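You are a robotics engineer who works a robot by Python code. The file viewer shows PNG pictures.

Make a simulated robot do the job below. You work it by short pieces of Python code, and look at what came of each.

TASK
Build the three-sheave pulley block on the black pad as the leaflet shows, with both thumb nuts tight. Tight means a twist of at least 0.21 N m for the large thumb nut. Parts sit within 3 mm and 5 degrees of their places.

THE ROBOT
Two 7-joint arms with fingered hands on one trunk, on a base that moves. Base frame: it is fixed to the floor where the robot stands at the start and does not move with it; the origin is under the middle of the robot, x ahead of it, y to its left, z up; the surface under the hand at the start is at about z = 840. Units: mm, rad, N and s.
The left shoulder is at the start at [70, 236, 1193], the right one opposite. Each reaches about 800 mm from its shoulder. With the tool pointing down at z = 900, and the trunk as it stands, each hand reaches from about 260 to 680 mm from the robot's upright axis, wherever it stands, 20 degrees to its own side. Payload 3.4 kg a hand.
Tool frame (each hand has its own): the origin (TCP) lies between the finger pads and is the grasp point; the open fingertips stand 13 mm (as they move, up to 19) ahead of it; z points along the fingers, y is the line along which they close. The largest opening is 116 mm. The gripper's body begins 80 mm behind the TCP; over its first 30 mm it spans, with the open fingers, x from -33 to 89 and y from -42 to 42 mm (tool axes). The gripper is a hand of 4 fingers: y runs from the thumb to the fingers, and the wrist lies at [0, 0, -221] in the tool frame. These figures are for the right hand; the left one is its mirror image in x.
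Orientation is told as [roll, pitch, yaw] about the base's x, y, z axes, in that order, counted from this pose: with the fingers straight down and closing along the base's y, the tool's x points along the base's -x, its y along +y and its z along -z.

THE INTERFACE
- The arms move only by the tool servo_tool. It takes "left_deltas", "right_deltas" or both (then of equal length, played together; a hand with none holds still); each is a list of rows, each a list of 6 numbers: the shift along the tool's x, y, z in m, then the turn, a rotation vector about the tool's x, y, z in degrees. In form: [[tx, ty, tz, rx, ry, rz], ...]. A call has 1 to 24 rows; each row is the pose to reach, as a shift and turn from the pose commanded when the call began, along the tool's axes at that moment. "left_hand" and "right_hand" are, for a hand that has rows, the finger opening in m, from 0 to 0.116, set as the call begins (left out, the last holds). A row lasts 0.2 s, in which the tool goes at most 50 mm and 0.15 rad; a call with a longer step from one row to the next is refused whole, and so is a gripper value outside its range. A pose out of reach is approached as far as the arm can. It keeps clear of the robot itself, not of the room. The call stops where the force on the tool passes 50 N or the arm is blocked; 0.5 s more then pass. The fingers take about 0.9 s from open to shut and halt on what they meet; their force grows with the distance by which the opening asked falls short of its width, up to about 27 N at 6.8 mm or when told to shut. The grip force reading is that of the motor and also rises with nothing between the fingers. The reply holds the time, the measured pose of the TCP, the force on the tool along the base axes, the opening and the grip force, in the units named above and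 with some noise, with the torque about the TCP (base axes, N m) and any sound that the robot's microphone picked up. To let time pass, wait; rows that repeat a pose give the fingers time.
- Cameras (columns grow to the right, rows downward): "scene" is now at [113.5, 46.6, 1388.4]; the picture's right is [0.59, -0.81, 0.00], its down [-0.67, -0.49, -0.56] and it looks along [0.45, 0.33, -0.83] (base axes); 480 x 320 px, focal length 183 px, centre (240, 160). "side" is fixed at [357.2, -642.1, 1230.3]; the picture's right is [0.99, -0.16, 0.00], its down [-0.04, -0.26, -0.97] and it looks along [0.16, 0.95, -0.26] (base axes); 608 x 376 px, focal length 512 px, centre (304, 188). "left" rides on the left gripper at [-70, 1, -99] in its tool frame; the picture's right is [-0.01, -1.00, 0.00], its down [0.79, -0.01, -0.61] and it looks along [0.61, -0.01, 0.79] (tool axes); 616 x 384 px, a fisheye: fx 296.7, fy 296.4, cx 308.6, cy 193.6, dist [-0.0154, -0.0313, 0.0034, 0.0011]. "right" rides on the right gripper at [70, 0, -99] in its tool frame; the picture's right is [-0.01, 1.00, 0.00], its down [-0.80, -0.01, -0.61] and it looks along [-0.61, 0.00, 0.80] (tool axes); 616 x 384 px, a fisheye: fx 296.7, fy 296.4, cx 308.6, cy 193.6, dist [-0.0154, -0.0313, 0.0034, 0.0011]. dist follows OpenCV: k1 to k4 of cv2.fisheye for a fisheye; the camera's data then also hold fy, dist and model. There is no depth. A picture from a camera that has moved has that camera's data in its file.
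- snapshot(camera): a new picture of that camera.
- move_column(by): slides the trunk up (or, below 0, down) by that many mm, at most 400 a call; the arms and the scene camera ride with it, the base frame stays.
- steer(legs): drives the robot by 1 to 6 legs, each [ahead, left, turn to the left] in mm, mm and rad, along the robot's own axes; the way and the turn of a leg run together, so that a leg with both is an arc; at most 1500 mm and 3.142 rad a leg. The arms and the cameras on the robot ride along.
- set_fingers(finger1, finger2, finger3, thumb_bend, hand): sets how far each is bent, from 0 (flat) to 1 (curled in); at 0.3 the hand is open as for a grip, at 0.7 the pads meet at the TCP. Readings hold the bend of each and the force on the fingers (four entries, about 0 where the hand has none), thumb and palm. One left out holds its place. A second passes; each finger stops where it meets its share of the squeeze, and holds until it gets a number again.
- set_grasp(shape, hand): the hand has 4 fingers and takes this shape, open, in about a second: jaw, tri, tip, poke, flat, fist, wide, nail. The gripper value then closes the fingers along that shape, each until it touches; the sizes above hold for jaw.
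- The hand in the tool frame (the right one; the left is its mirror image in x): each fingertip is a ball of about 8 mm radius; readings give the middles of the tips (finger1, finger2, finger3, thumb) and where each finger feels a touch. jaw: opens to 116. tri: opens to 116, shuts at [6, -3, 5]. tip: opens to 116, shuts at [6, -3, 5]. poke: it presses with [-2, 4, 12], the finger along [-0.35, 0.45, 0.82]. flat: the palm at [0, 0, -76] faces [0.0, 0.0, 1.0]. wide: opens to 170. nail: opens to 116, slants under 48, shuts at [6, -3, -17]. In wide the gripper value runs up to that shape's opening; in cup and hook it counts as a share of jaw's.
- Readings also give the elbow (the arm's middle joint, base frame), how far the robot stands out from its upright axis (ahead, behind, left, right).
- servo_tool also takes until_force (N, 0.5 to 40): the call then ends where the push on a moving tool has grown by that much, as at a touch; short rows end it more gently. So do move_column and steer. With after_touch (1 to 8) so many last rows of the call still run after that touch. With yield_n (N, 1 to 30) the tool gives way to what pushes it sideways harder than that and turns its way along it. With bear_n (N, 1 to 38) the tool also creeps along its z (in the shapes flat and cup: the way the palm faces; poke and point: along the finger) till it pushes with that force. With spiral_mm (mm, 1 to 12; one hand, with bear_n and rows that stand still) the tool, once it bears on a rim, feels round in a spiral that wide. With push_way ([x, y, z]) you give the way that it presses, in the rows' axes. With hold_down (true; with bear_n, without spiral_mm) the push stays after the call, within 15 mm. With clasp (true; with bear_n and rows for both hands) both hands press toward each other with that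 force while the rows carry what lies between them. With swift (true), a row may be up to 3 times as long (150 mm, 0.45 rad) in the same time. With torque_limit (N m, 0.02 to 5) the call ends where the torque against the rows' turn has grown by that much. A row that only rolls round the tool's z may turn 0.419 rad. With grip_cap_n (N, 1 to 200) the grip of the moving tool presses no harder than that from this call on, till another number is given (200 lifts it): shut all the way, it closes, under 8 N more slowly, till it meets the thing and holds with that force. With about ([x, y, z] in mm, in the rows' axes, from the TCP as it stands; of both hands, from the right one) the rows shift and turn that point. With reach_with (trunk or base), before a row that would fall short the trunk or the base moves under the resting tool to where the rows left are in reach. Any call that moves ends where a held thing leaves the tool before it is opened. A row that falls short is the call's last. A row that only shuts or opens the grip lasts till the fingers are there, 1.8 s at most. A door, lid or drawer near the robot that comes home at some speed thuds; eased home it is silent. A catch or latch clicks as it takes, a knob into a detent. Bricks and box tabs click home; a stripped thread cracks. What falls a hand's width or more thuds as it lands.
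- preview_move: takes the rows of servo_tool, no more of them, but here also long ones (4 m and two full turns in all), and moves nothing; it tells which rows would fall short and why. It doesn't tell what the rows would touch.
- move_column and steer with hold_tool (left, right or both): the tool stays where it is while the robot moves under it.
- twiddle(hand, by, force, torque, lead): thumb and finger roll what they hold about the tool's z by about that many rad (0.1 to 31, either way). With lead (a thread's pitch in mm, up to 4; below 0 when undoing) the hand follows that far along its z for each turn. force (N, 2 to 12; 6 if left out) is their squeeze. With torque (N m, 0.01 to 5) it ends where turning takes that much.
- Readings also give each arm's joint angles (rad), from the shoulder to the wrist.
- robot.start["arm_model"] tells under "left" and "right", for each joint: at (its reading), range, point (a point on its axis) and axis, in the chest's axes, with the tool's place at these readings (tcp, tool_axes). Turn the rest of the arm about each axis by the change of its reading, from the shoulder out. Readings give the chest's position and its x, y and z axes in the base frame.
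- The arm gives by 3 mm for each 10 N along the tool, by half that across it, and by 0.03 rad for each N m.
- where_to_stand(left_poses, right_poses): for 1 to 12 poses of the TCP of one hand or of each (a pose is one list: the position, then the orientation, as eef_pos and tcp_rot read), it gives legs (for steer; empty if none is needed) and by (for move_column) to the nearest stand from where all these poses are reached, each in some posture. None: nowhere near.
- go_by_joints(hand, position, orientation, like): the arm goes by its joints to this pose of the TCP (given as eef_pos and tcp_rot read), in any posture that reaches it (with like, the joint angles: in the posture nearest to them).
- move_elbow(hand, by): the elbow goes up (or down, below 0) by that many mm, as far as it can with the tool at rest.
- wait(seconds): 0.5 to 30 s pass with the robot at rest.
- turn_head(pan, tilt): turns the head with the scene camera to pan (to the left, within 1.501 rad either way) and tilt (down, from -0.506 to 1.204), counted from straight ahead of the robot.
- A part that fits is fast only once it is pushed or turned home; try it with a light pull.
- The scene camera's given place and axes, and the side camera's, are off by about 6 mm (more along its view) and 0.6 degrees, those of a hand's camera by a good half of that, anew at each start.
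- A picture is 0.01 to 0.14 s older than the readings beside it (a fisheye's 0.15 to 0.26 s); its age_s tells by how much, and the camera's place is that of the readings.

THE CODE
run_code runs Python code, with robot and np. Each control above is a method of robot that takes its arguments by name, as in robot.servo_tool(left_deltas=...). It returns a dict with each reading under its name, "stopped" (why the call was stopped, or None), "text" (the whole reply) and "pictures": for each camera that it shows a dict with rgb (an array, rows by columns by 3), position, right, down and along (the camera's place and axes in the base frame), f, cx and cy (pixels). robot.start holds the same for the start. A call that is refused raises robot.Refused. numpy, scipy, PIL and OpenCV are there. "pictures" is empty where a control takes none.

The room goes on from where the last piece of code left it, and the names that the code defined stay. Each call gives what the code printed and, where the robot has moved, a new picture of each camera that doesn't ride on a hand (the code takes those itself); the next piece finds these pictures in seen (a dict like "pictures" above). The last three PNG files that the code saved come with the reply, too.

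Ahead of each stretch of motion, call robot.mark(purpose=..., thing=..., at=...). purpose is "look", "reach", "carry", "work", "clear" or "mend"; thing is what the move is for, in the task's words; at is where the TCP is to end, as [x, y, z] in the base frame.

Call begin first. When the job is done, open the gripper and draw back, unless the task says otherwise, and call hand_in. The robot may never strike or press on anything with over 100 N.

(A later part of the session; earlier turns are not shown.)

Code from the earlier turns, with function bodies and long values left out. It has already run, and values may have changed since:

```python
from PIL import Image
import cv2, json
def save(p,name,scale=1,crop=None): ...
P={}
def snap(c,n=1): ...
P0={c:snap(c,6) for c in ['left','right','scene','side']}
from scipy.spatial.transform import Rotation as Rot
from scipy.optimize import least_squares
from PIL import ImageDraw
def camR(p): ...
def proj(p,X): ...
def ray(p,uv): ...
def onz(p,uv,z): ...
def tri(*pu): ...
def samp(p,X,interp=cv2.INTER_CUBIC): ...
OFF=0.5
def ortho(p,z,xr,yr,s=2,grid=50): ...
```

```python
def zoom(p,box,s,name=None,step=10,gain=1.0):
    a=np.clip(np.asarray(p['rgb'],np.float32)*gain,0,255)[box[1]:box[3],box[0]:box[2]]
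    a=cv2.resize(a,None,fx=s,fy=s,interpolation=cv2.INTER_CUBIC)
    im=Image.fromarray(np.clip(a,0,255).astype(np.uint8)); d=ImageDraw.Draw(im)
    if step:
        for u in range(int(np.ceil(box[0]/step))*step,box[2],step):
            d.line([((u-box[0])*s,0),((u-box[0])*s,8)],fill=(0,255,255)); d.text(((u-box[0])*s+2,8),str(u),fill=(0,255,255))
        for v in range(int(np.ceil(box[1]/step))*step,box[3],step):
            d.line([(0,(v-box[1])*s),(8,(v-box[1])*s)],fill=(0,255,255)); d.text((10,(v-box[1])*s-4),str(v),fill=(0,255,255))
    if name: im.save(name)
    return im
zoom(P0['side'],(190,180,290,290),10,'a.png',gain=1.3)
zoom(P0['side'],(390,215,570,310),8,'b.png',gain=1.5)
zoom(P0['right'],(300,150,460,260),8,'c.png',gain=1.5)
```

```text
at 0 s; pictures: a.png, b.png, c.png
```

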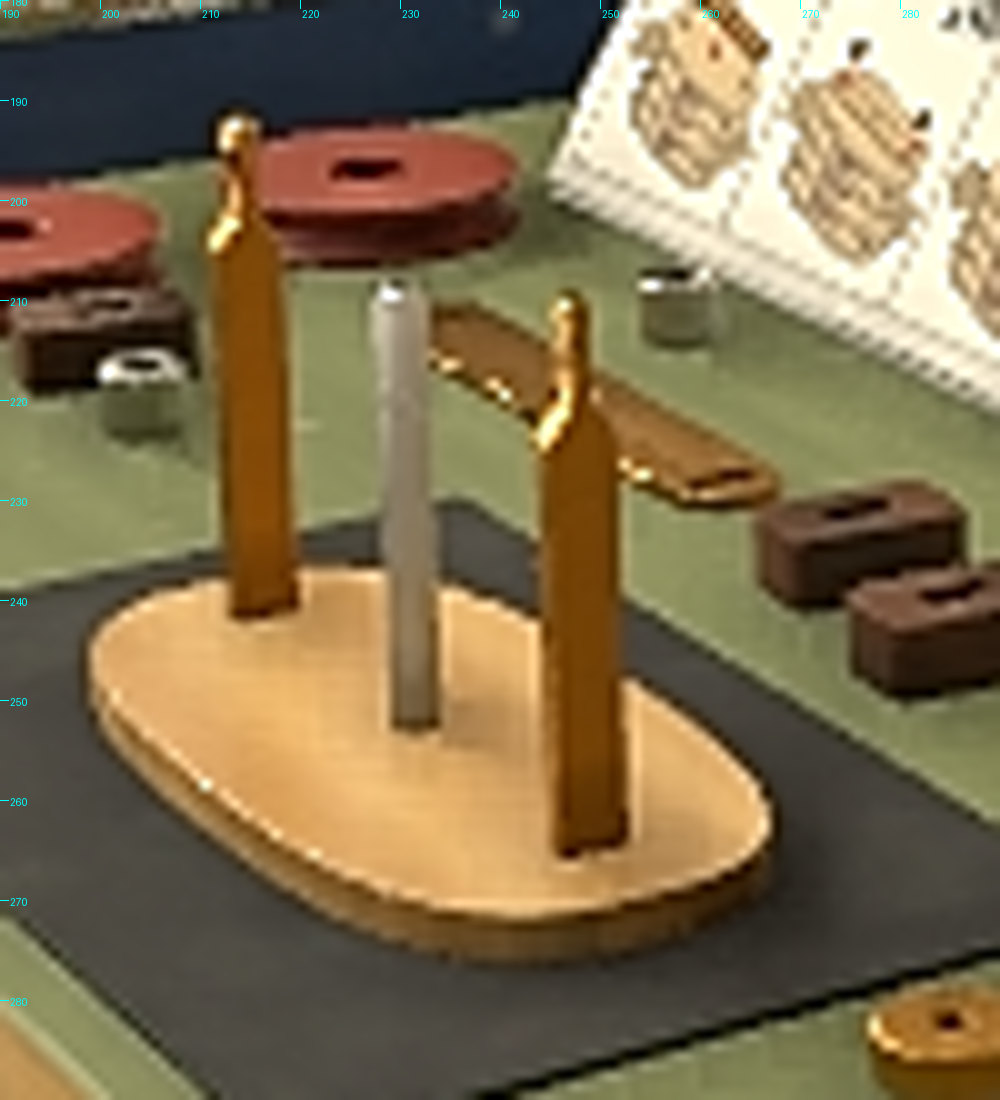

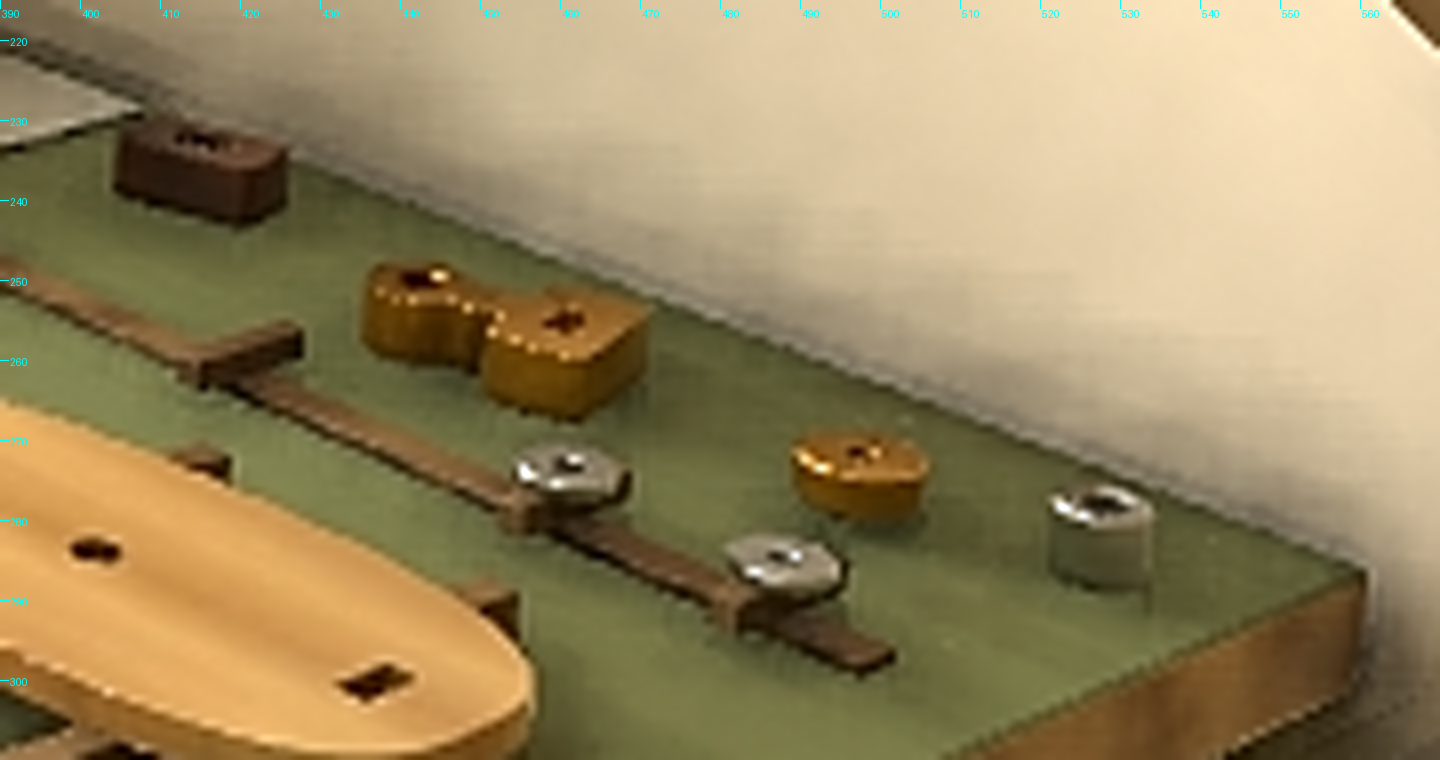

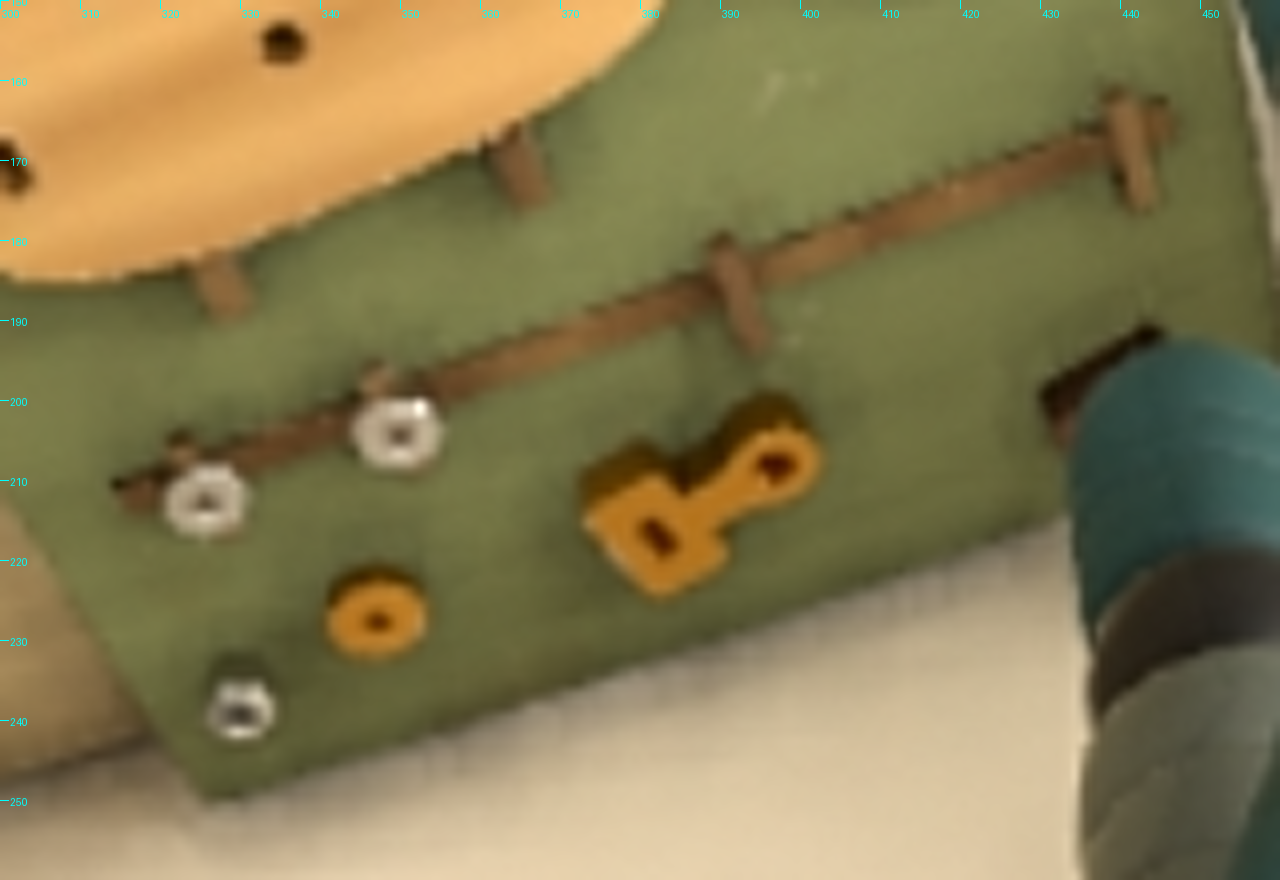

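```python
# rough picks (px)
picks={
'R1a':dict(right=(321.5,40.5),side=(277,301),scene=(292.5,184.5),left=(535,73.5)),
'R1c':dict(right=(281,60),side=(304.5,320.5),scene=(315,187.5),left=(560,66)),
'R1b':dict(right=(243,80.5),side=(336,343),scene=(338,191),left=(580.5,60)),
'R2a':dict(right=(371,140),side=(371,269.5),scene=(292,139)),
'R2c':dict(right=(335.5,155.5),side=(402,283.7),scene=(310.7,141)),
'R2b':dict(right=(301,171),side=(437,300),scene=(330.3,143.3)),
'La':dict(left=(190,199),side=(145.5,207.5)),
'Lc':dict(left=(221.7,185),side=(155,215),scene=(135.5,160.7)),
'Lb':dict(left=(258,169.7),side=(165.3,223),scene=(153.7,164)),
'shR':dict(right=(418,124),side=(342.5,255),scene=(268.3,135)),
'shL1':dict(left=(174.3,146.3),side=(190.5,203),scene=(141.3,138.3)),
'shL2':dict(left=(140,94.3),side=(226.5,196.7),scene=(153.7,120.3),right=(586,65.5)),
'spL':dict(left=(214,128.5),side=(200.5,210.3),right=(562,23.5)),
'spM1':dict(left=(337,12),side=(275.5,230.7),right=(497,78),scene=(221,135)),
'spM2':dict(left=(380.5,3.5),side=(285.5,239),right=(473,80.5),scene=(233.7,138.7)),
'buL1':dict(left=(243.5,121),side=(204,216),right=(549,22),scene=(169.3,146)),
'buL2':dict(left=(201,36),side=(257.5,207.7),right=(556,82.5)),
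'buF':dict(right=(330,239),side=(527.5,278),scene=(331.5,110.7)),
'nutN':dict(right=(371.5,54),side=(284.7,282),left=(499,47.5),scene=(273.5,168.7)),
'nutF':dict(right=(347,227.6),side=(497.3,271.5)),
'eyeLs':dict(right=(356.5,90.5),side=(324,283.5),left=(515,15),scene=(287.7,159.3)),
'eyeLr':dict(right=(382,80),side=(308.5,274),left=(493.5,19),scene=(275,157.5)),
'eyeSs':dict(right=(382,217),side=(460.3,255)),
'eyeSr':dict(right=(397,208),side=(442.5,249.7)),
'w1':dict(right=(350,204),side=(461,273)),
'w2':dict(right=(325.7,212.5),side=(487.7,284.5)),
'spF':dict(side=(415,232.3),scene=(270.7,102.7)),
}
def dark_c(p,uv,r=4,it=3):
    g=np.asarray(p['rgb'],float).sum(2)
    uv=np.array(uv,float)
    for i in range(it):
        u0,v0=int(uv[0]),int(uv[1]); R=int(r+1)
        vs,us=np.mgrid[max(v0-R,0):min(v0+R+1,g.shape[0]),max(u0-R,0):min(u0+R+1,g.shape[1])]
        m=np.hypot(us+.5-uv[0],vs+.5-uv[1])<=r
        a=g[vs,us]; lo=a[m].min(); hi=np.percentile(a[m],70)
        w=np.clip((lo+0.6*(hi-lo)-a),0,0.4*(hi-lo))*m
        uv=np.array([(w*(us+.5)).sum(),(w*(vs+.5)).sum()])/w.sum()
    return uv
obs=[]
for k,d in picks.items():
    for c,uv in d.items():
        big=k.startswith(('R1','R2','L','sh'))
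        u=dark_c(P0[c],uv,{'left':7,'right':7,'side':7,'scene':3.5}[c]) if big else np.array(uv,float)
        obs.append((k,c,u,0.35 if big else 0.6))
man={'tipL':dict(side=(213.7,191.8),left=(371,135.5),right=(524,19),scene=(200.7,143.3)),
'tipR':dict(side=(246.7,209.3),left=(486,97),right=(450,37),scene=(245.3,150.3)),
'tipC':dict(side=(229.7,208.7),left=(426.5,109),right=(486,24.5),scene=(223.3,149.3)),
'baseC':dict(side=(231.5,252.3),left=(404.5,86),right=(458,17.5),scene=(224.3,164.3)),
'padFL':dict(side=(162.7,245.7),left=(335.5,165),scene=(179.7,181.7)),
'padFR':dict(side=(218.7,295.7),left=(487,111),scene=(258,195.3)),
'padBL':dict(side=(235.5,229.7),left=(288.5,69),right=(522.5,43),scene=(195.3,144)),
'padBR':dict(left=(465,11),right=(404.5,78.5),scene=(264,154.3)),
'tabBR':dict(side=(561,286),right=(326,250.3),scene=(336.7,107)),
}
for k,d in man.items():
    for c,uv in d.items(): obs.append((k,c,np.array(uv,float),0.7))
names=list(picks)+list(man)
X0={k:tri(*[(P0[c],u) for kk,c,u,s in obs if kk==k])[0] for k in names}
def adj(p,d):
    q=dict(p); R=Rot.from_rotvec(d[3:]).as_matrix()
    q['position']=np.asarray(p['position'])+d[:3]
    for a in ('right','down','along'): q[a]=R@np.asarray(p[a])
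    return q
cams=['left','right','scene','side']; sig={'left':(2,.004),'right':(2,.004),'scene':(4,.007),'side':(4,.007)}
def res(x):
    C={c:adj(P0[c],x[6*i:6*i+6]) for i,c in enumerate(cams)}
    X={k:x[24+3*i:27+3*i] for i,k in enumerate(names)}
    r=[(proj(C[c],X[k])-u)/s for k,c,u,s in obs]
    r+=[x[6*i:6*i+6]/np.repeat(sig[c],3) for i,c in enumerate(cams)]
    r+=[np.diff([X[k][2] for k in g])/0.3 for g in (['R1a','R1b','R1c','R2a','R2b','R2c'],['La','Lb','Lc'],['shR','shL1','shL2'],['spL','spM1','spM2','spF'],['buL1','buL2','buF'],['padFL','padFR','padBL','padBR'],['nutN','nutF'],['tipL','tipR'],['w1','w2'],['eyeLs','eyeLr','eyeSs','eyeSr'])]
    return np.concatenate(r)
s=least_squares(res,np.concatenate([np.zeros(24)]+[X0[k] for k in names]),loss='soft_l1')
print(np.round(s.x[:24].reshape(4,6)*[1,1,1,57.3,57.3,57.3],2), np.sqrt(np.mean(s.fun**2)))
W={k:s.x[24+3*i:27+3*i] for i,k in enumerate(names)}
C0={c:adj(P0[c],s.x[6*i:6*i+6]) for i,c in enumerate(cams)}
d=W['tipL']-W['tipR']; print('yaw',np.arctan2(-d[0],d[1]),np.linalg.norm(d))
d=W['padFL']-W['padFR']; print('yaw pad',np.arctan2(-d[0],d[1]))
TH=0.41
def ab(X): return np.array([X[0]*np.cos(TH)+X[1]*np.sin(TH),-X[0]*np.sin(TH)+X[1]*np.cos(TH),X[2]])
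for k in names: print(k,np.round(W[k],1),np.round(ab(W[k]),1),[ (c,np.round(proj(C0[c],W[k])-u,1).tolist()) for kk,c,u,_ in obs if kk==k and np.abs(proj(C0[c],W[k])-u).max()>0.8])
```

```text
[[-0.99  0.57 -0.88  0.02 -0.18  0.14]
 [ 2.37 -0.45 -0.95 -0.45 -0.09 -0.17]
 [-1.87 -2.53  8.87  0.41 -0.24 -0.48]
 [-0.89  1.86  4.54 -0.23  0.16  0.09]] 1.1251227456326887
yaw 0.42991643065940677 142.40352811129426
yaw pad 0.43531763139673746
R1a [430.4  66.9 861.7] [ 421.4 -110.2  861.7] []
R1c [461.9   3.2 861.7] [ 424.8 -181.2  861.7] []
R1b [493.1 -60.9 861.7] [ 428.  -252.4  861.7] []
R2a [605.5 156.3 861.7] [617.6 -98.  861.7] []
R2c [638.5  92.9 861.5] [ 622.7 -169.3  861.5] []
R2b [671.6  29.6 861.5] [ 627.7 -240.6  861.5] []
La [161.2 637.3 848.7] [401.9 520.3 848.7] [('side', [0.1, 3.0])]
Lc [191.7 572.1 848.6] [403.9 448.3 848.6] []
Lb [221.9 506.7 848.6] [405.5 376.3 848.6] [('side', [-0.4, -5.0])]
shR [574.8 243.1 855.2] [624.   -6.2 855.2] []
shL1 [271.3 638.5 855.2] [503.4 477.5 855.2] []
shL2 [363.6 681.5 855.3] [605.1 480.  855.3] [('side', [0.3, 0.9])]
spL [299.1 565.7 856. ] [499.8 399.6 856. ] [('right', [0.3, 1.1])]
spM1 [463.3 394.2 856. ] [582.  176.8 856. ] []
spM2 [478.7 340.1 856. ] [574.5 121.1 856. ] [('left', [-0.2, 0.9])]
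buL1 [309.3 520.1 855.3] [491.  353.8 855.3] []
buL2 [437.9 569.8 855.3] [628.8 348.  855.3] []
buF [862.1  90.8 855.3] [ 826.8 -260.3  855.3] []
nutN [452.  148.  853.1] [473.5 -44.5 853.1] []
nutF [827.8 128.  853.1] [ 810.2 -212.6  853.1] []
eyeLs [515.2 125.6 856. ] [522.6 -90.2 856. ] []
eyeLr [495.3 167.2 855.9] [520.9 -44.1 855.9] []
eyeSs [794.3 202.9 856. ] [ 809.4 -130.5  856. ] []
eyeSr [771.  232.9 856. ] [800.  -93.7 856. ] []
w1 [759.2 128.8 855.1] [ 747.6 -184.5  855.1] []
w2 [782.2  78.7 855.1] [ 748.7 -239.7  855.1] []
spF [754.5 335.3 856. ] [825.6   6.8 856. ] []
tipL [337.2 360.5 958.1] [453.  196.2 958.1] []
tipR [396.6 231.1 958.2] [455.8  53.8 958.2] []
tipC [367.  296.2 942.1] [454.7 125.4 942.1] [('right', [-0.8, 0.1])]
baseC [366.8 295.6 852.9] [454.2 124.9 852.9] []
padFL [227.6 383.8 841.7] [361.7 261.2 841.7] []
padFR [341.3 139.4 841.7] [368.6  -8.1 841.7] []
padBL [380.4 455.7 841.7] [530.5 266.3 841.7] []
padBR [493.7 210.6 841.7] [536.8  -3.6 841.7] []
tabBR [921.6  83.2 839. ] [ 878.4 -291.1  839. ] []
at 0 s; pictures: none, as the robot has not moved
```

```python
TH=0.433
RT=Rot.from_euler('z',TH).as_matrix()
def ab(X): return np.asarray(X,float)@RT
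def xy(A): return np.asarray(A,float)@RT.T
def orthoT(p,z,ar,br,s=2,grid=50,gain=1.0,lines=True):
    As=ar[1]-(np.arange(int((ar[1]-ar[0])*s))+.5)/s; Bs=br[1]-(np.arange(int((br[1]-br[0])*s))+.5)/s
    X=np.stack(list(np.meshgrid(As,Bs,indexing='ij'))+[np.full((len(As),len(Bs)),z)],-1)
    im=Image.fromarray(np.clip(samp(p,xy(X))*gain,0,255).astype(np.uint8)); d=ImageDraw.Draw(im,'RGBA')
    if grid:
        for x in range(int(np.ceil(ar[0]/grid))*grid,int(ar[1]),grid):
            d.line([(0,(ar[1]-x)*s),(im.width if lines else 8,(ar[1]-x)*s)],fill=(0,255,255,70),width=1); d.text((2,(ar[1]-x)*s),str(x),fill=(255,255,255))
        for y in range(int(np.ceil(br[0]/grid))*grid,int(br[1]),grid):
            d.line([((br[1]-y)*s,0),((br[1]-y)*s,im.height if lines else 8)],fill=(0,255,255,70),width=1); d.text(((br[1]-y)*s+2,2),str(y),fill=(255,255,255))
    return im
for k in names: print(k,np.round(ab(W[k]),1))
for k,pu in {'leafTR':[('side',(401,112.5)),('scene',(264.7,42))],'leafBR':[('side',(341.5,246.5)),('scene',(254,126.7))],'leafBL':[('side',(245,198.5)),('scene',(160,113.5))],'leafTL':[('side',(290,98)),('scene',(152.5,33))],
 'shelf':[('side',(504.5,184)),('scene',(355.5,90.5))],'cabBR':[('side',(274,136.5)),('scene',(132.5,58.5))]}.items():
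    X,e=tri(*[(C0[c],u) for c,u in pu]); print(k,np.round(ab(X)),e)
orthoT(C0['left'],850,(330,680),(0,560),2.5,20).save('a.png')
orthoT(C0['right'],856,(340,900),(-330,230),2.4,20,1.3).save('b.png')
zoom(P0['left'],(300,100,616,384),4,'c.png',20)
```

```text
R1a [ 418.7 -119.8  861.7]
R1c [ 420.6 -190.9  861.7]
R1b [ 422.1 -262.2  861.7]
R2a [ 615.2 -112.2  861.7]
R2c [ 618.6 -183.6  861.5]
R2b [ 622.  -254.9  861.5]
La [413.7 510.9 848.7]
Lc [414.1 438.9 848.6]
Lb [414.1 366.8 848.6]
shR [623.7 -20.5 855.2]
shL1 [514.2 465.8 855.2]
shL2 [616.  466.  855.3]
spL [508.8 388.  856. ]
spM1 [586.  163.4 856. ]
spM2 [577.2 107.8 856. ]
buL1 [499.  342.4 855.3]
buL2 [636.6 333.4 855.3]
buF [ 820.6 -279.3  855.3]
nutN [472.4 -55.3 853.1]
nutF [ 805.1 -231.2  853.1]
eyeLs [ 520.3 -102.2  856. ]
eyeLr [519.7 -56.  855.9]
eyeSs [ 806.2 -149.1  856. ]
eyeSr [ 797.6 -112.1  856. ]
w1 [ 743.1 -201.7  855.1]
w2 [ 743.  -256.8  855.1]
spF [825.5 -12.2 856. ]
tipL [457.3 185.7 958.1]
tipR [456.9  43.3 958.2]
tipC [457.4 114.9 942.1]
baseC [457.  114.5 852.9]
padFL [367.7 252.8 841.7]
padFR [368.3 -16.6 841.7]
padBL [536.5 254.1 841.7]
padBR [536.6 -16.  841.7]
tabBR [ 871.5 -311.2  839. ]
leafTR [ 823.   43. 1105.] [array([-0.,  0.]), array([ 0., -0.])]
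leafBR [672.  43. 841.] [array([ 0.4, -0.4]), array([-0.1,  0.3])]
leafBL [673. 467. 841.] [array([ 0.5, -0.5]), array([-0.1,  0.4])]
leafTL [ 816.  461. 1104.] [array([ 0.3, -0.4]), array([-0. ,  0.4])]
shelf [ 720. -281. 1031.] [array([-2.3,  3.4]), array([ 1.2, -1.8])]
cabBR [874. 648. 967.] [array([ 0.2, -0.3]), array([0. , 0.2])]
at 0 s; pictures: a.png, b.png, c.png
```

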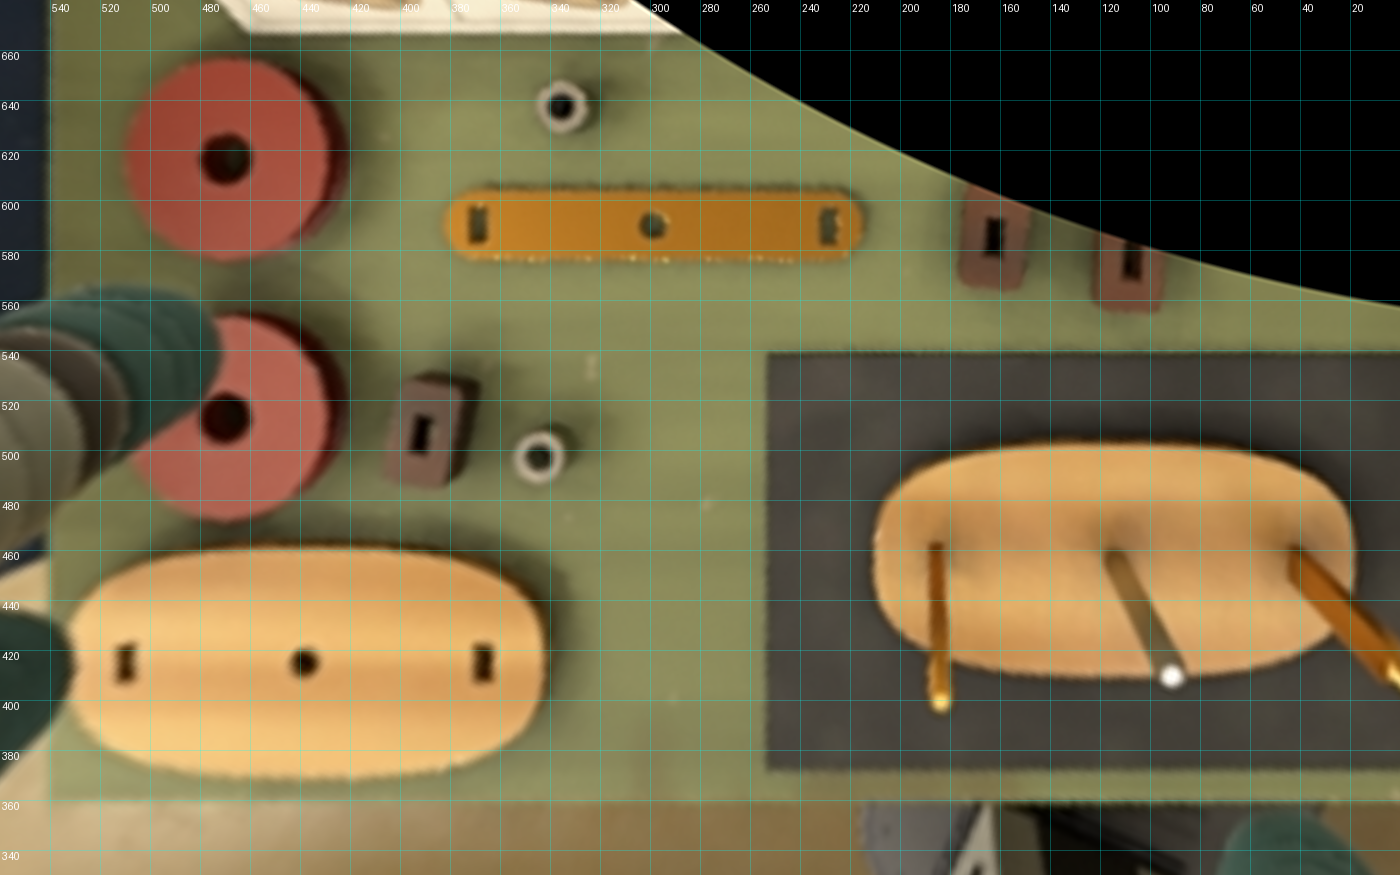

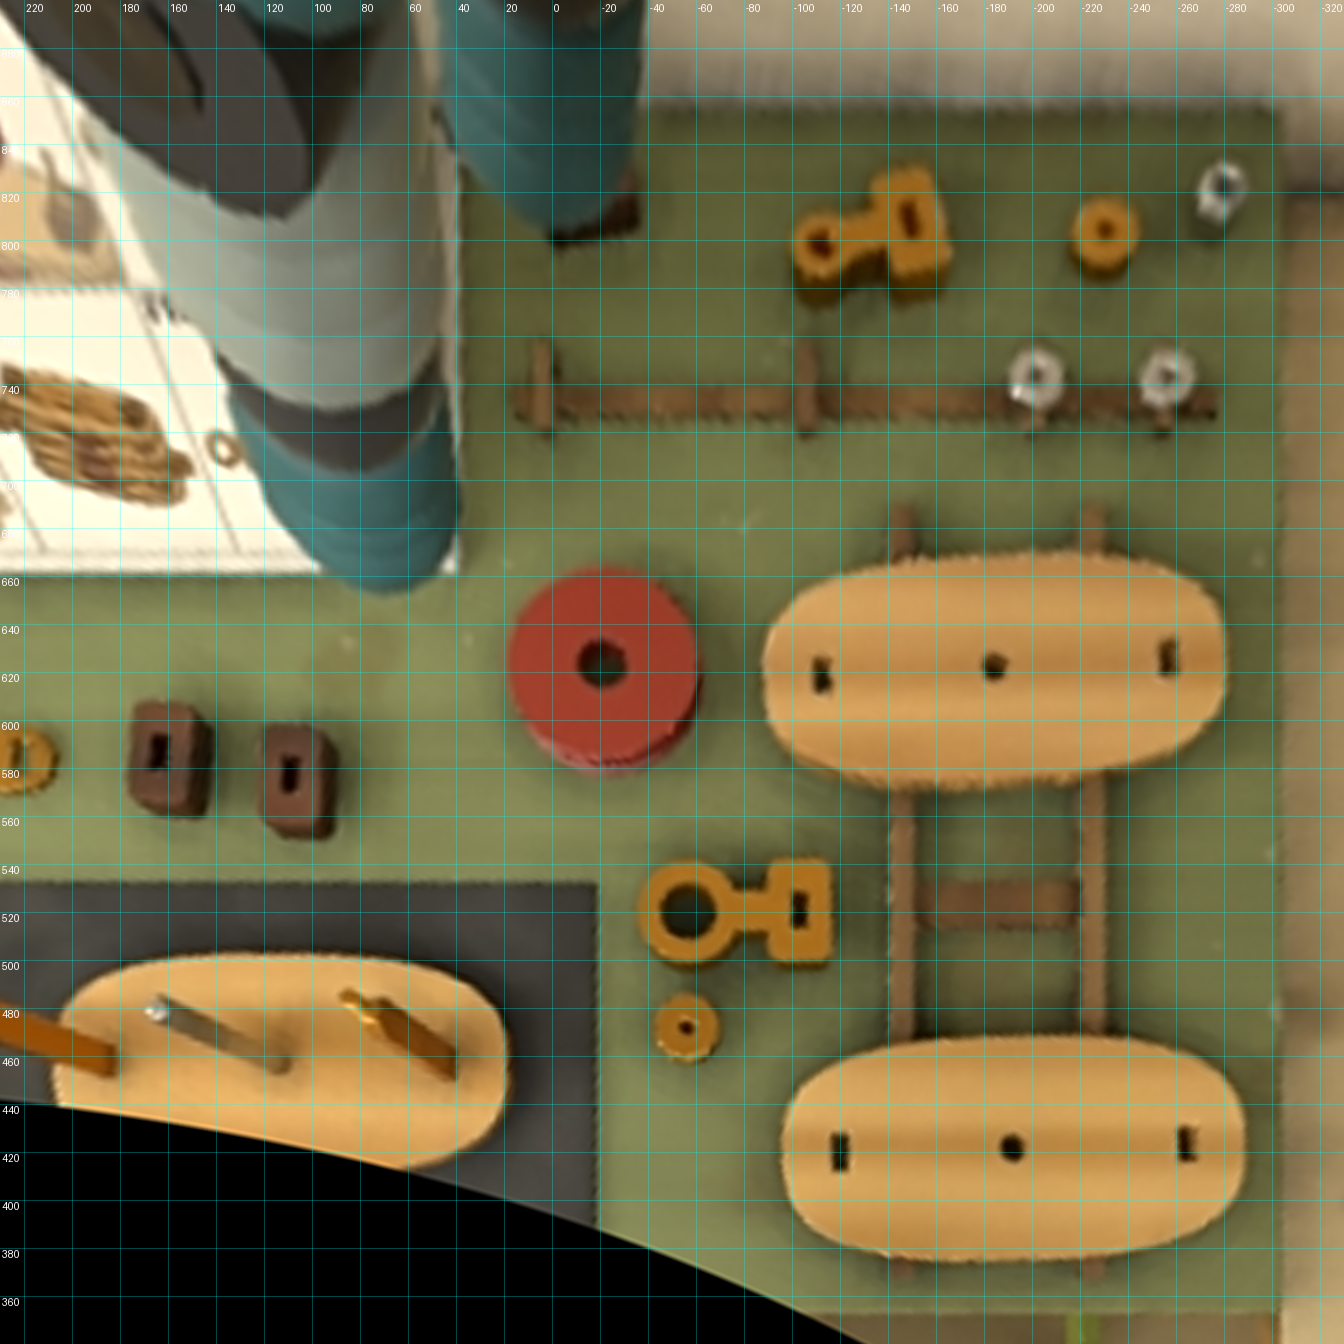

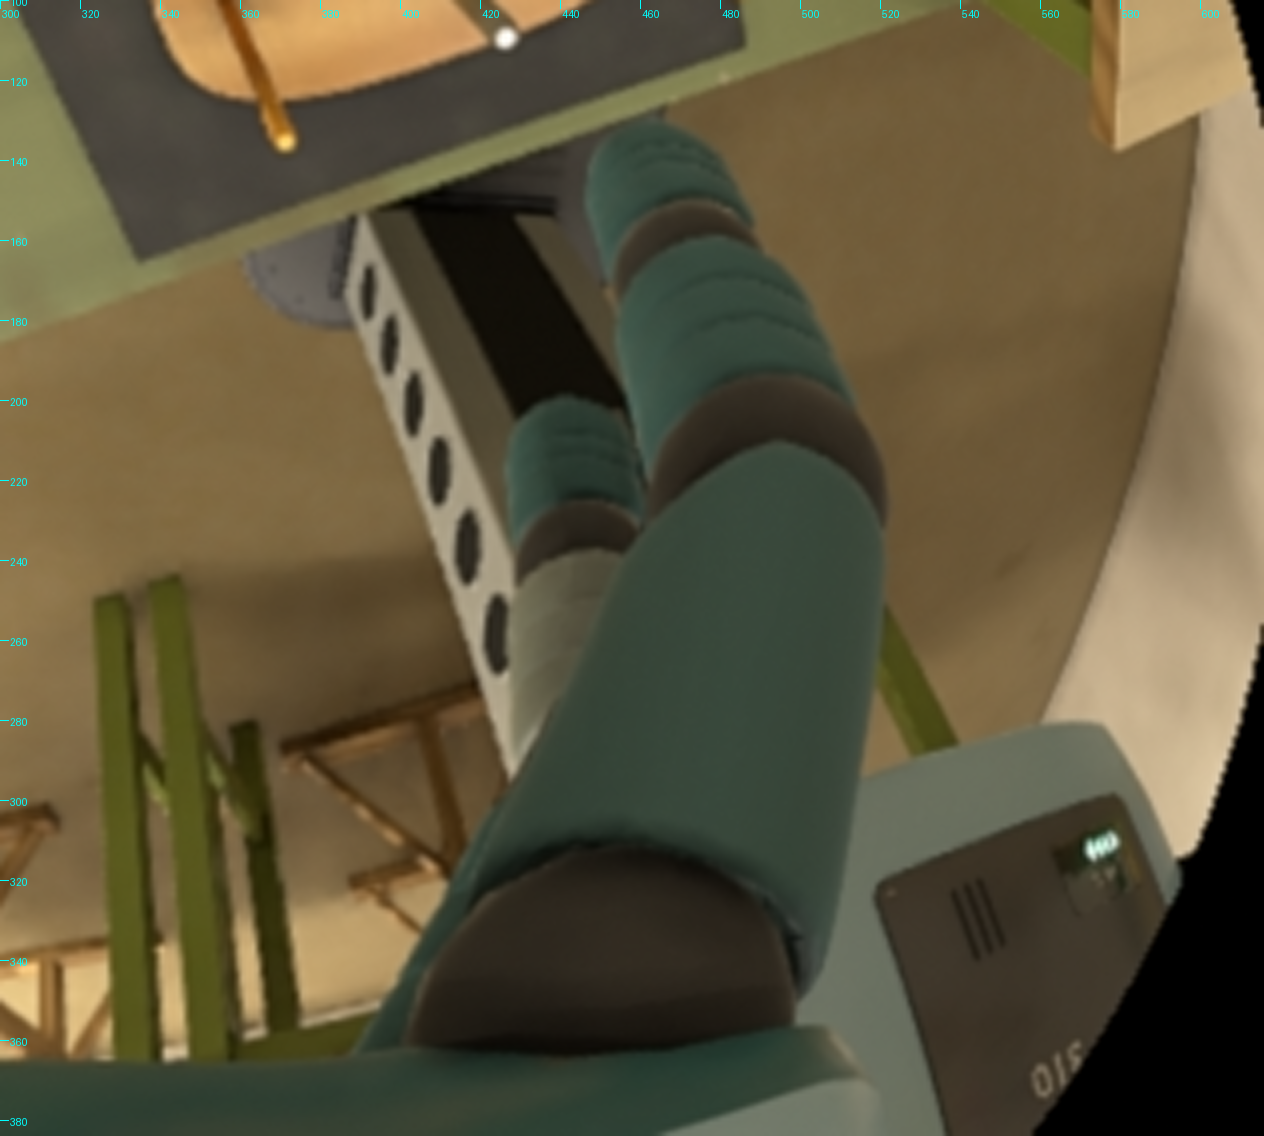

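```python
zoom(P0['side'],(480,80,608,260),6,'a.png',10,1.3)
zoom(P0['scene'],(320,10,480,130),7,'b.png',10)
zoom(P0['right'],(170,220,360,370),6,'c.png',10,1.3)
```

```text
at 0 s; pictures: a.png, b.png, c.png
```

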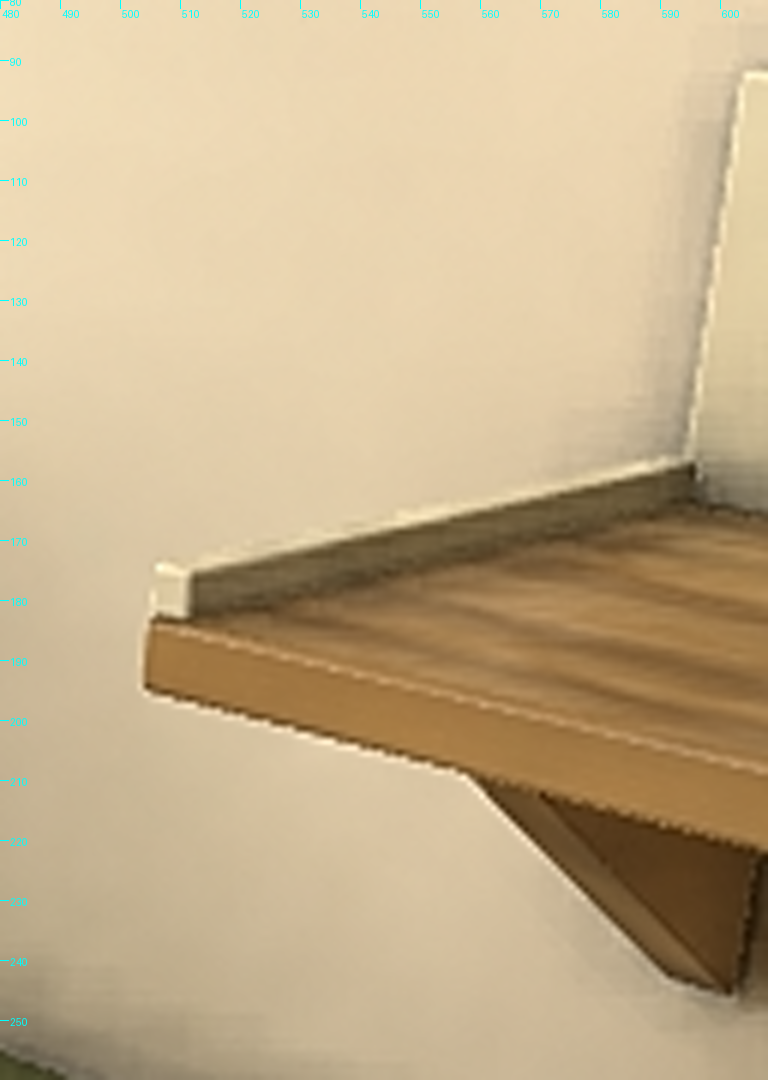

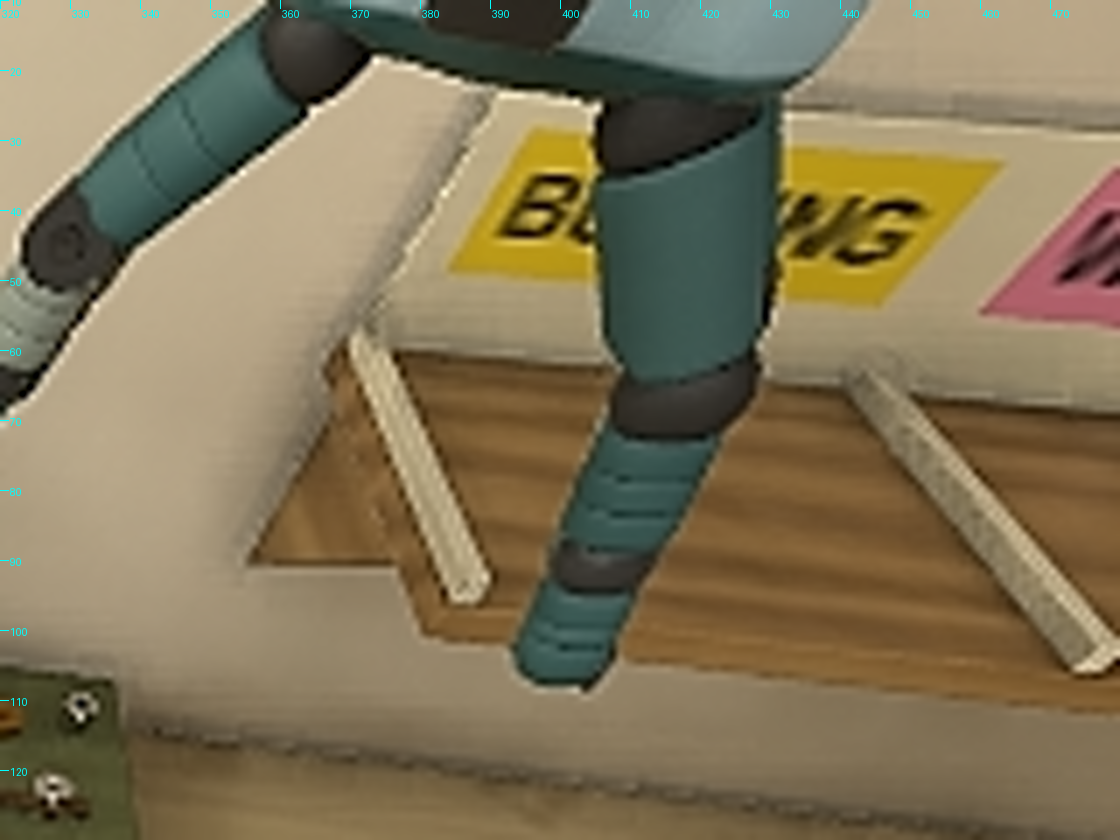

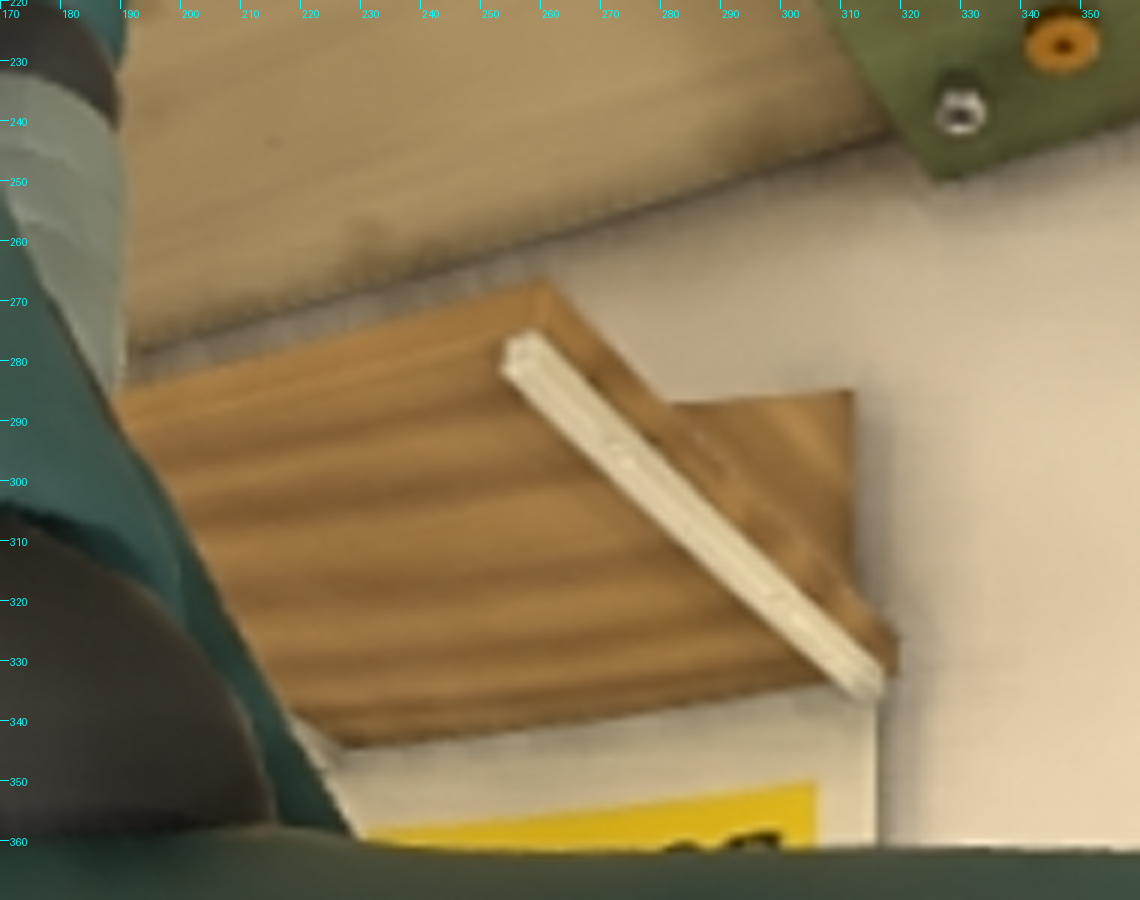

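```python
for k,pu in {'shelfFLbot':[('side',(504,194.5)),('scene',(380,100.5)),('right',(261,266.3))],'shelfBLtop':[('scene',(368,59.5)),('right',(319.7,332.7))],
 'railFront':[('side',(506,174)),('scene',(386,91)),('right',(256.5,280))],'bracket':[('side',(602,246)),('scene',(355.5,90.5)),('right',(312,284.7))]}.items():
    X,e=tri(*[(C0[c],u) for c,u in pu]); print(k,np.round(ab(X)),e)
AM=robot.start['arm_model']
def fk(h,q):
    m=AM[h]; R=np.eye(3); t=np.zeros(3); pts=[]; axs=[]
    for i in range(7):
        p=np.array(m['point'][i]); a=np.array(m['axis'][i]); a=a/np.linalg.norm(a)
        pts.append(R@p+t); axs.append(R@a)
        Ri=Rot.from_rotvec(a*(q[i]-m['at'][i])).as_matrix()
        t=R@(p-Ri@p)+t; R=R@Ri
    return R@np.array(m['tcp'])+t, R@np.array(m['tool_axes']).T, np.array(pts), np.array(axs)
R0=np.diag([-1.,1,-1])
def rpy2R(r): return Rot.from_euler('xyz',r).as_matrix()@R0
def R2rpy(R): return Rot.from_matrix(R@R0.T).as_euler('xyz')
def Rz(d): return Rot.from_euler('z',d,degrees=True).as_matrix()
def ori(psi,tilt=0,tdir=0):
    # table-frame yaw psi (deg); the fingers lean by tilt toward azimuth tdir (deg, 0 = away from robot)
    ax=np.array([np.sin(np.radians(tdir)),-np.cos(np.radians(tdir)),0])
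    return RT@Rot.from_rotvec(ax*np.radians(tilt)).as_matrix()@Rz(psi)@R0
def ik(h,p,R,q0,n=60):
    q=np.array(q0,float); lo,hi=np.array(AM[h]['range']).T
    for i in range(n):
        P,Q,pts,axs=fk(h,q)
        e=np.r_[(p-P)/300,Rot.from_matrix(R@Q.T).as_rotvec()]
        if np.linalg.norm(e)<1e-4: break
        J=np.vstack([np.cross(axs,P-pts).T/300,axs.T])
        dq=J.T@np.linalg.solve(J@J.T+1e-3*np.eye(6),e)
        q=np.clip(q+dq*min(1,0.3/np.abs(dq).max()),lo+.02,hi-.02)
    return q,np.linalg.norm(e[:3])*300,np.linalg.norm(e[3:])
for h in ['left','right']:
    q=np.array(AM[h]['at']); print(h,fk(h,q)[0])
    q0=np.zeros(7); print(np.round(fk(h,q0)[2]),np.round(fk(h,q0)[0]),np.round(fk(h,q0)[1],2))
print(ori(0,30,0)[:,2],ab(ori(0,30,0)[:,2]))
def pose(A,R): return list(np.round(xy(A),1))+list(np.round(R2rpy(R),4))
rp=[pose([820,-279,858],ori(0,30,-20)),pose([806,-149,858],ori(90,10,0)),pose([825,-12,858],ori(0,25,0)),pose([457,43,990],ori(0)),pose([457,115,875],ori(0)),pose([420,-191,865],ori(90)),pose([457,186,990],ori(0))]
lp=[pose([616,466,858],ori(180)),pose([414,439,858],ori(90)),pose([457,115,990],ori(90)),pose([457,115,875],ori(180)),pose([586,163,858],ori(180))]
print(robot.where_to_stand(left_poses=lp,right_poses=rp))
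```

```text
shelfFLbot [ 650. -332. 1044.] [array([-0.1, -0. ]), array([0.4, 0.2]), array([0.7, 0.2])]
shelfBLtop [ 955. -367. 1018.] [array([0., 0.]), array([0., 0.])]
railFront [ 649. -332. 1073.] [array([-0.2, -0.7]), array([1. , 1.3]), array([2.6, 1.3])]
bracket [ 888. -357.  921.] [array([-1.4,  1.6]), array([ 0.2, -0.3]), array([-0.2,  0.9])]
left [397.9 424.1 -45.3]
[[  67.  167.    0.]
 [  67.  234.    1.]
 [  67.  234.  -81.]
 [  96.  234. -273.]
 [  68.  235. -370.]
 [  69.  235. -576.]
 [  69.  235. -631.]] [  69.  235. -798.] [[-0.  1.  0.]
 [ 1.  0.  0.]
 [ 0.  0. -1.]]
right [430.9  46.7  41.4]
[[  67. -171.    0.]
 [  67. -238.   -0.]
 [  67. -238.  -82.]
 [  96. -238. -274.]
 [  68. -238. -371.]
 [  68. -237. -577.]
 [  69. -237. -632.]] [  69. -237. -799.] [[-0.  1.  0.]
 [ 1.  0.  0.]
 [ 0.  0. -1.]]
[ 0.45385552  0.20979791 -0.8660254 ] [ 5.00000000e-01 -2.06855646e-18 -8.66025404e-01]
{'stopped': None, 'text': 'legs: [[150.0, 150.0, 0.0], [0.0, 0.0, 0.524]]\nby: 100.0', 'legs': [[150.0, 150.0, 0.0], [0.0, 0.0, 0.524]], 'by': 100.0, 'pictures': {}}
at 0 s; pictures: scene, side
```

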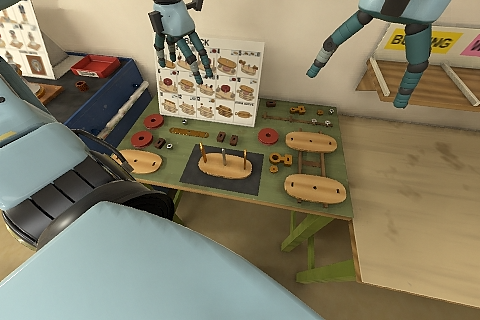

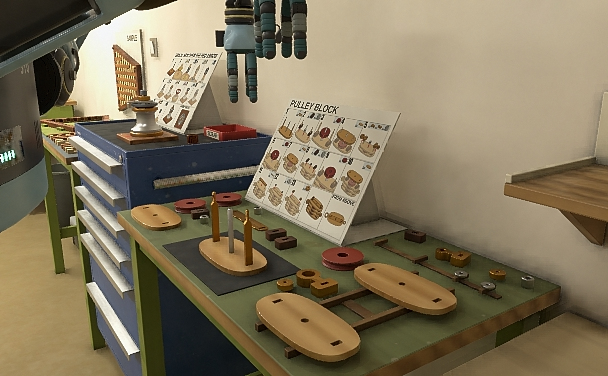

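```python
# pose vector in bench axes: (a,b,z,psi,lean toward +a,lean toward +b), degrees
def Rof(v):
    return RT@Rot.from_rotvec(np.radians([v[5],-v[4],0])).as_matrix()@Rz(v[3])@R0
def vec(p,R,psi0=0):
    Q=RT.T@R; z=Q[:,2]; t=np.degrees(np.arccos(np.clip(-z[2],-1,1))); n=np.hypot(z[0],z[1])
    ta,tb=(t*z[0]/n,t*z[1]/n) if n>1e-9 else (0,0)
    Y=Rot.from_rotvec(np.radians([tb,-ta,0])).as_matrix().T@Q@R0.T
    psi=np.degrees(np.arctan2(Y[1,0],Y[0,0])); psi=psi0+(psi-psi0+180)%360-180
    return np.r_[ab(p),psi,ta,tb]
def V(*x):
    x=list(x); return np.array(x+[0]*(6-len(x)),float)
def curve(wps,rad=60):
    wps=[np.array(w,float) for w in wps]; pts=[wps[0]]
    rads=rad if np.ndim(rad) else [rad]*(len(wps)-2)
    for i in range(1,len(wps)-1):
        a,b,c=wps[i-1:i+2]; la=np.linalg.norm((a-b)[:3]); lc=np.linalg.norm((c-b)[:3])
        fa=min(rads[i-1]/max(la,1e-6),0.5 if i>1 else 0.85); fc=min(rads[i-1]/max(lc,1e-6),0.5 if i<len(wps)-2 else 0.85)
        s,e=b+(a-b)*fa,b+(c-b)*fc
        pts+=[(1-t)**2*s+2*t*(1-t)*b+t*t*e for t in np.linspace(0,1,16)]
    pts.append(wps[-1]); return np.array(pts)
def sample(wps,rad=60,v=44,w=7.6,n=None,nmin=2):
    C=curve(wps,rad); d=np.diff(C,axis=0)
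    ds=np.maximum(np.linalg.norm(d[:,:3],axis=1)/v,np.linalg.norm(d[:,3:],axis=1)/w)+1e-9
    S=np.r_[0,np.cumsum(ds)]; L=S[-1]
    def prof(n):
        i=np.arange(n); return np.minimum(1,np.minimum((i+1)/2.2,(n-i)/3.0))
    if n is None:
        n=nmin
        while prof(n).sum()<L: n+=1
    s=np.cumsum(prof(n)); s=s/s[-1]*L
    return np.stack([np.interp(s,S,C[:,k]) for k in range(6)],1)
def rows(v0,vs):
    p0,Q0=xy(v0[:3]),Rof(v0)
    return [list(Q0.T@(xy(v[:3])-p0)/1000)+list(np.degrees(Rot.from_matrix(Q0.T@Rof(v)).as_rotvec())) for v in vs]
ST=robot.start; PSI={'left':0,'right':0}
def cur(h):
    v=vec(ST[h+'_eef_pos'],rpy2R(ST[h+'_tcp_rot']),PSI[h]); PSI[h]=v[3]; return v
def rel(v,stand):
    # pose as it would lie to the robot's present place if the robot stood at stand=(a,b,heading deg,trunk)
    a0,b0,hd,dz=stand
    M=Rz(-hd)@RT.T
    return vec(M@(xy(v[:3])-xy([a0,b0,dz])),M@Rof(v),v[3]-hd-np.degrees(TH))
def test(h,wps,stand):
    v0=cur(h); vs=[rel(w,stand) for w in wps]
    kw={h+'_deltas':rows(v0,vs)}
    return robot.preview_move(**kw)['text']
for stand in [(130,100,0,0),(150,80,8,30),(160,80,14,0)]:
    print(stand)
    print(' R near',test('right',[V(577,108,1000,0),V(577,108,858,0),V(457,43,990,0),V(457,43,885,0),V(457,43,990,0),V(624,-20,900,-45),V(457,115,990,-45),V(457,115,875,-45),V(457,115,990,-45),V(470,-100,990,-90),V(420,-191,920,-90),V(420,-191,865,-90),V(440,-130,930,-90),V(470,-60,990,-90),V(457,115,990,-90),V(457,115,885,-90),V(457,115,990,-90),V(520,-102,900,-90),V(457,186,990,-90)],stand))
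    print(' R far',test('right',[V(600,-50,1000,0),V(806,-149,900,60),V(806,-149,858,78),V(600,-50,1000,0),V(457,43,990,-90),V(600,-50,1000,0),V(825,-12,858,0),V(700,-150,950,0),V(820,-279,858,0),V(805,-231,858,0),V(600,-50,1000,0),V(457,186,990,0)],stand))
```

```text
(130, 100, 0, 0)
 R near every row is in reach
right fingertips at the last pose, as now bent (base frame): [[393.0, 104.0, 985.0], [393.0, 66.0, 985.0], [261.0, 66.0, 985.0], [261.0, 104.0, 985.0]]
 R far right hand would fall short: row 2, 3, 4, 7, 8, 9, 10, 11 (row 2: the arm is stretched; short by 34.0 mm and 0.14 rad; another posture of the arm reaches the last pose; with reach_with the robot looks for a place from which the rows are in reach)
right fingertips at the last pose, as now bent (base frame): [[308.0, 151.0, 985.0], [346.0, 151.0, 985.0], [346.0, 19.0, 985.0], [308.0, 19.0, 985.0]]
(150, 80, 8, 30)
 R near right hand would fall short: row 10, 11, 12, 13, 14 (row 10: joint 4 at its end (1 is at the shoulder); short by 49.0 mm and 0.192 rad; another posture of the arm reaches the last pose; with reach_with the robot looks for a place from which the rows are in reach)
right fingertips at the last pose, as now bent (base frame): [[387.0, 71.0, 955.0], [381.0, 33.0, 955.0], [251.0, 51.0, 955.0], [256.0, 89.0, 955.0]]
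 R far right hand would fall short: row 7, 9, 10 (row 7: the arm is stretched; short by 27.0 mm and 0.0 rad; another posture of the arm reaches the last pose; with reach_with the robot looks for a place from which the rows are in reach)
right fingertips at the last pose, as now bent (base frame): [[309.0, 129.0, 955.0], [347.0, 124.0, 955.0], [328.0, -7.0, 955.0], [291.0, -2.0, 955.0]]
(160, 80, 14, 0)
 R near right hand would fall short: row 10, 11, 12, 13, 14, 15 (row 10: joint 4 at its end (1 is at the shoulder); short by 120.0 mm and 0.454 rad; another posture of the arm reaches the last pose; with reach_with the robot looks for a place from which the rows are in reach)
right fingertips at the last pose, as now bent (base frame): [[382.0, 32.0, 985.0], [373.0, -5.0, 985.0], [245.0, 27.0, 985.0], [254.0, 64.0, 985.0]]
 R far every row is in reach
right fingertips at the last pose, as now bent (base frame): [[311.0, 98.0, 985.0], [348.0, 89.0, 985.0], [316.0, -39.0, 985.0], [279.0, -30.0, 985.0]]
at 0 s; pictures: scene, side
```

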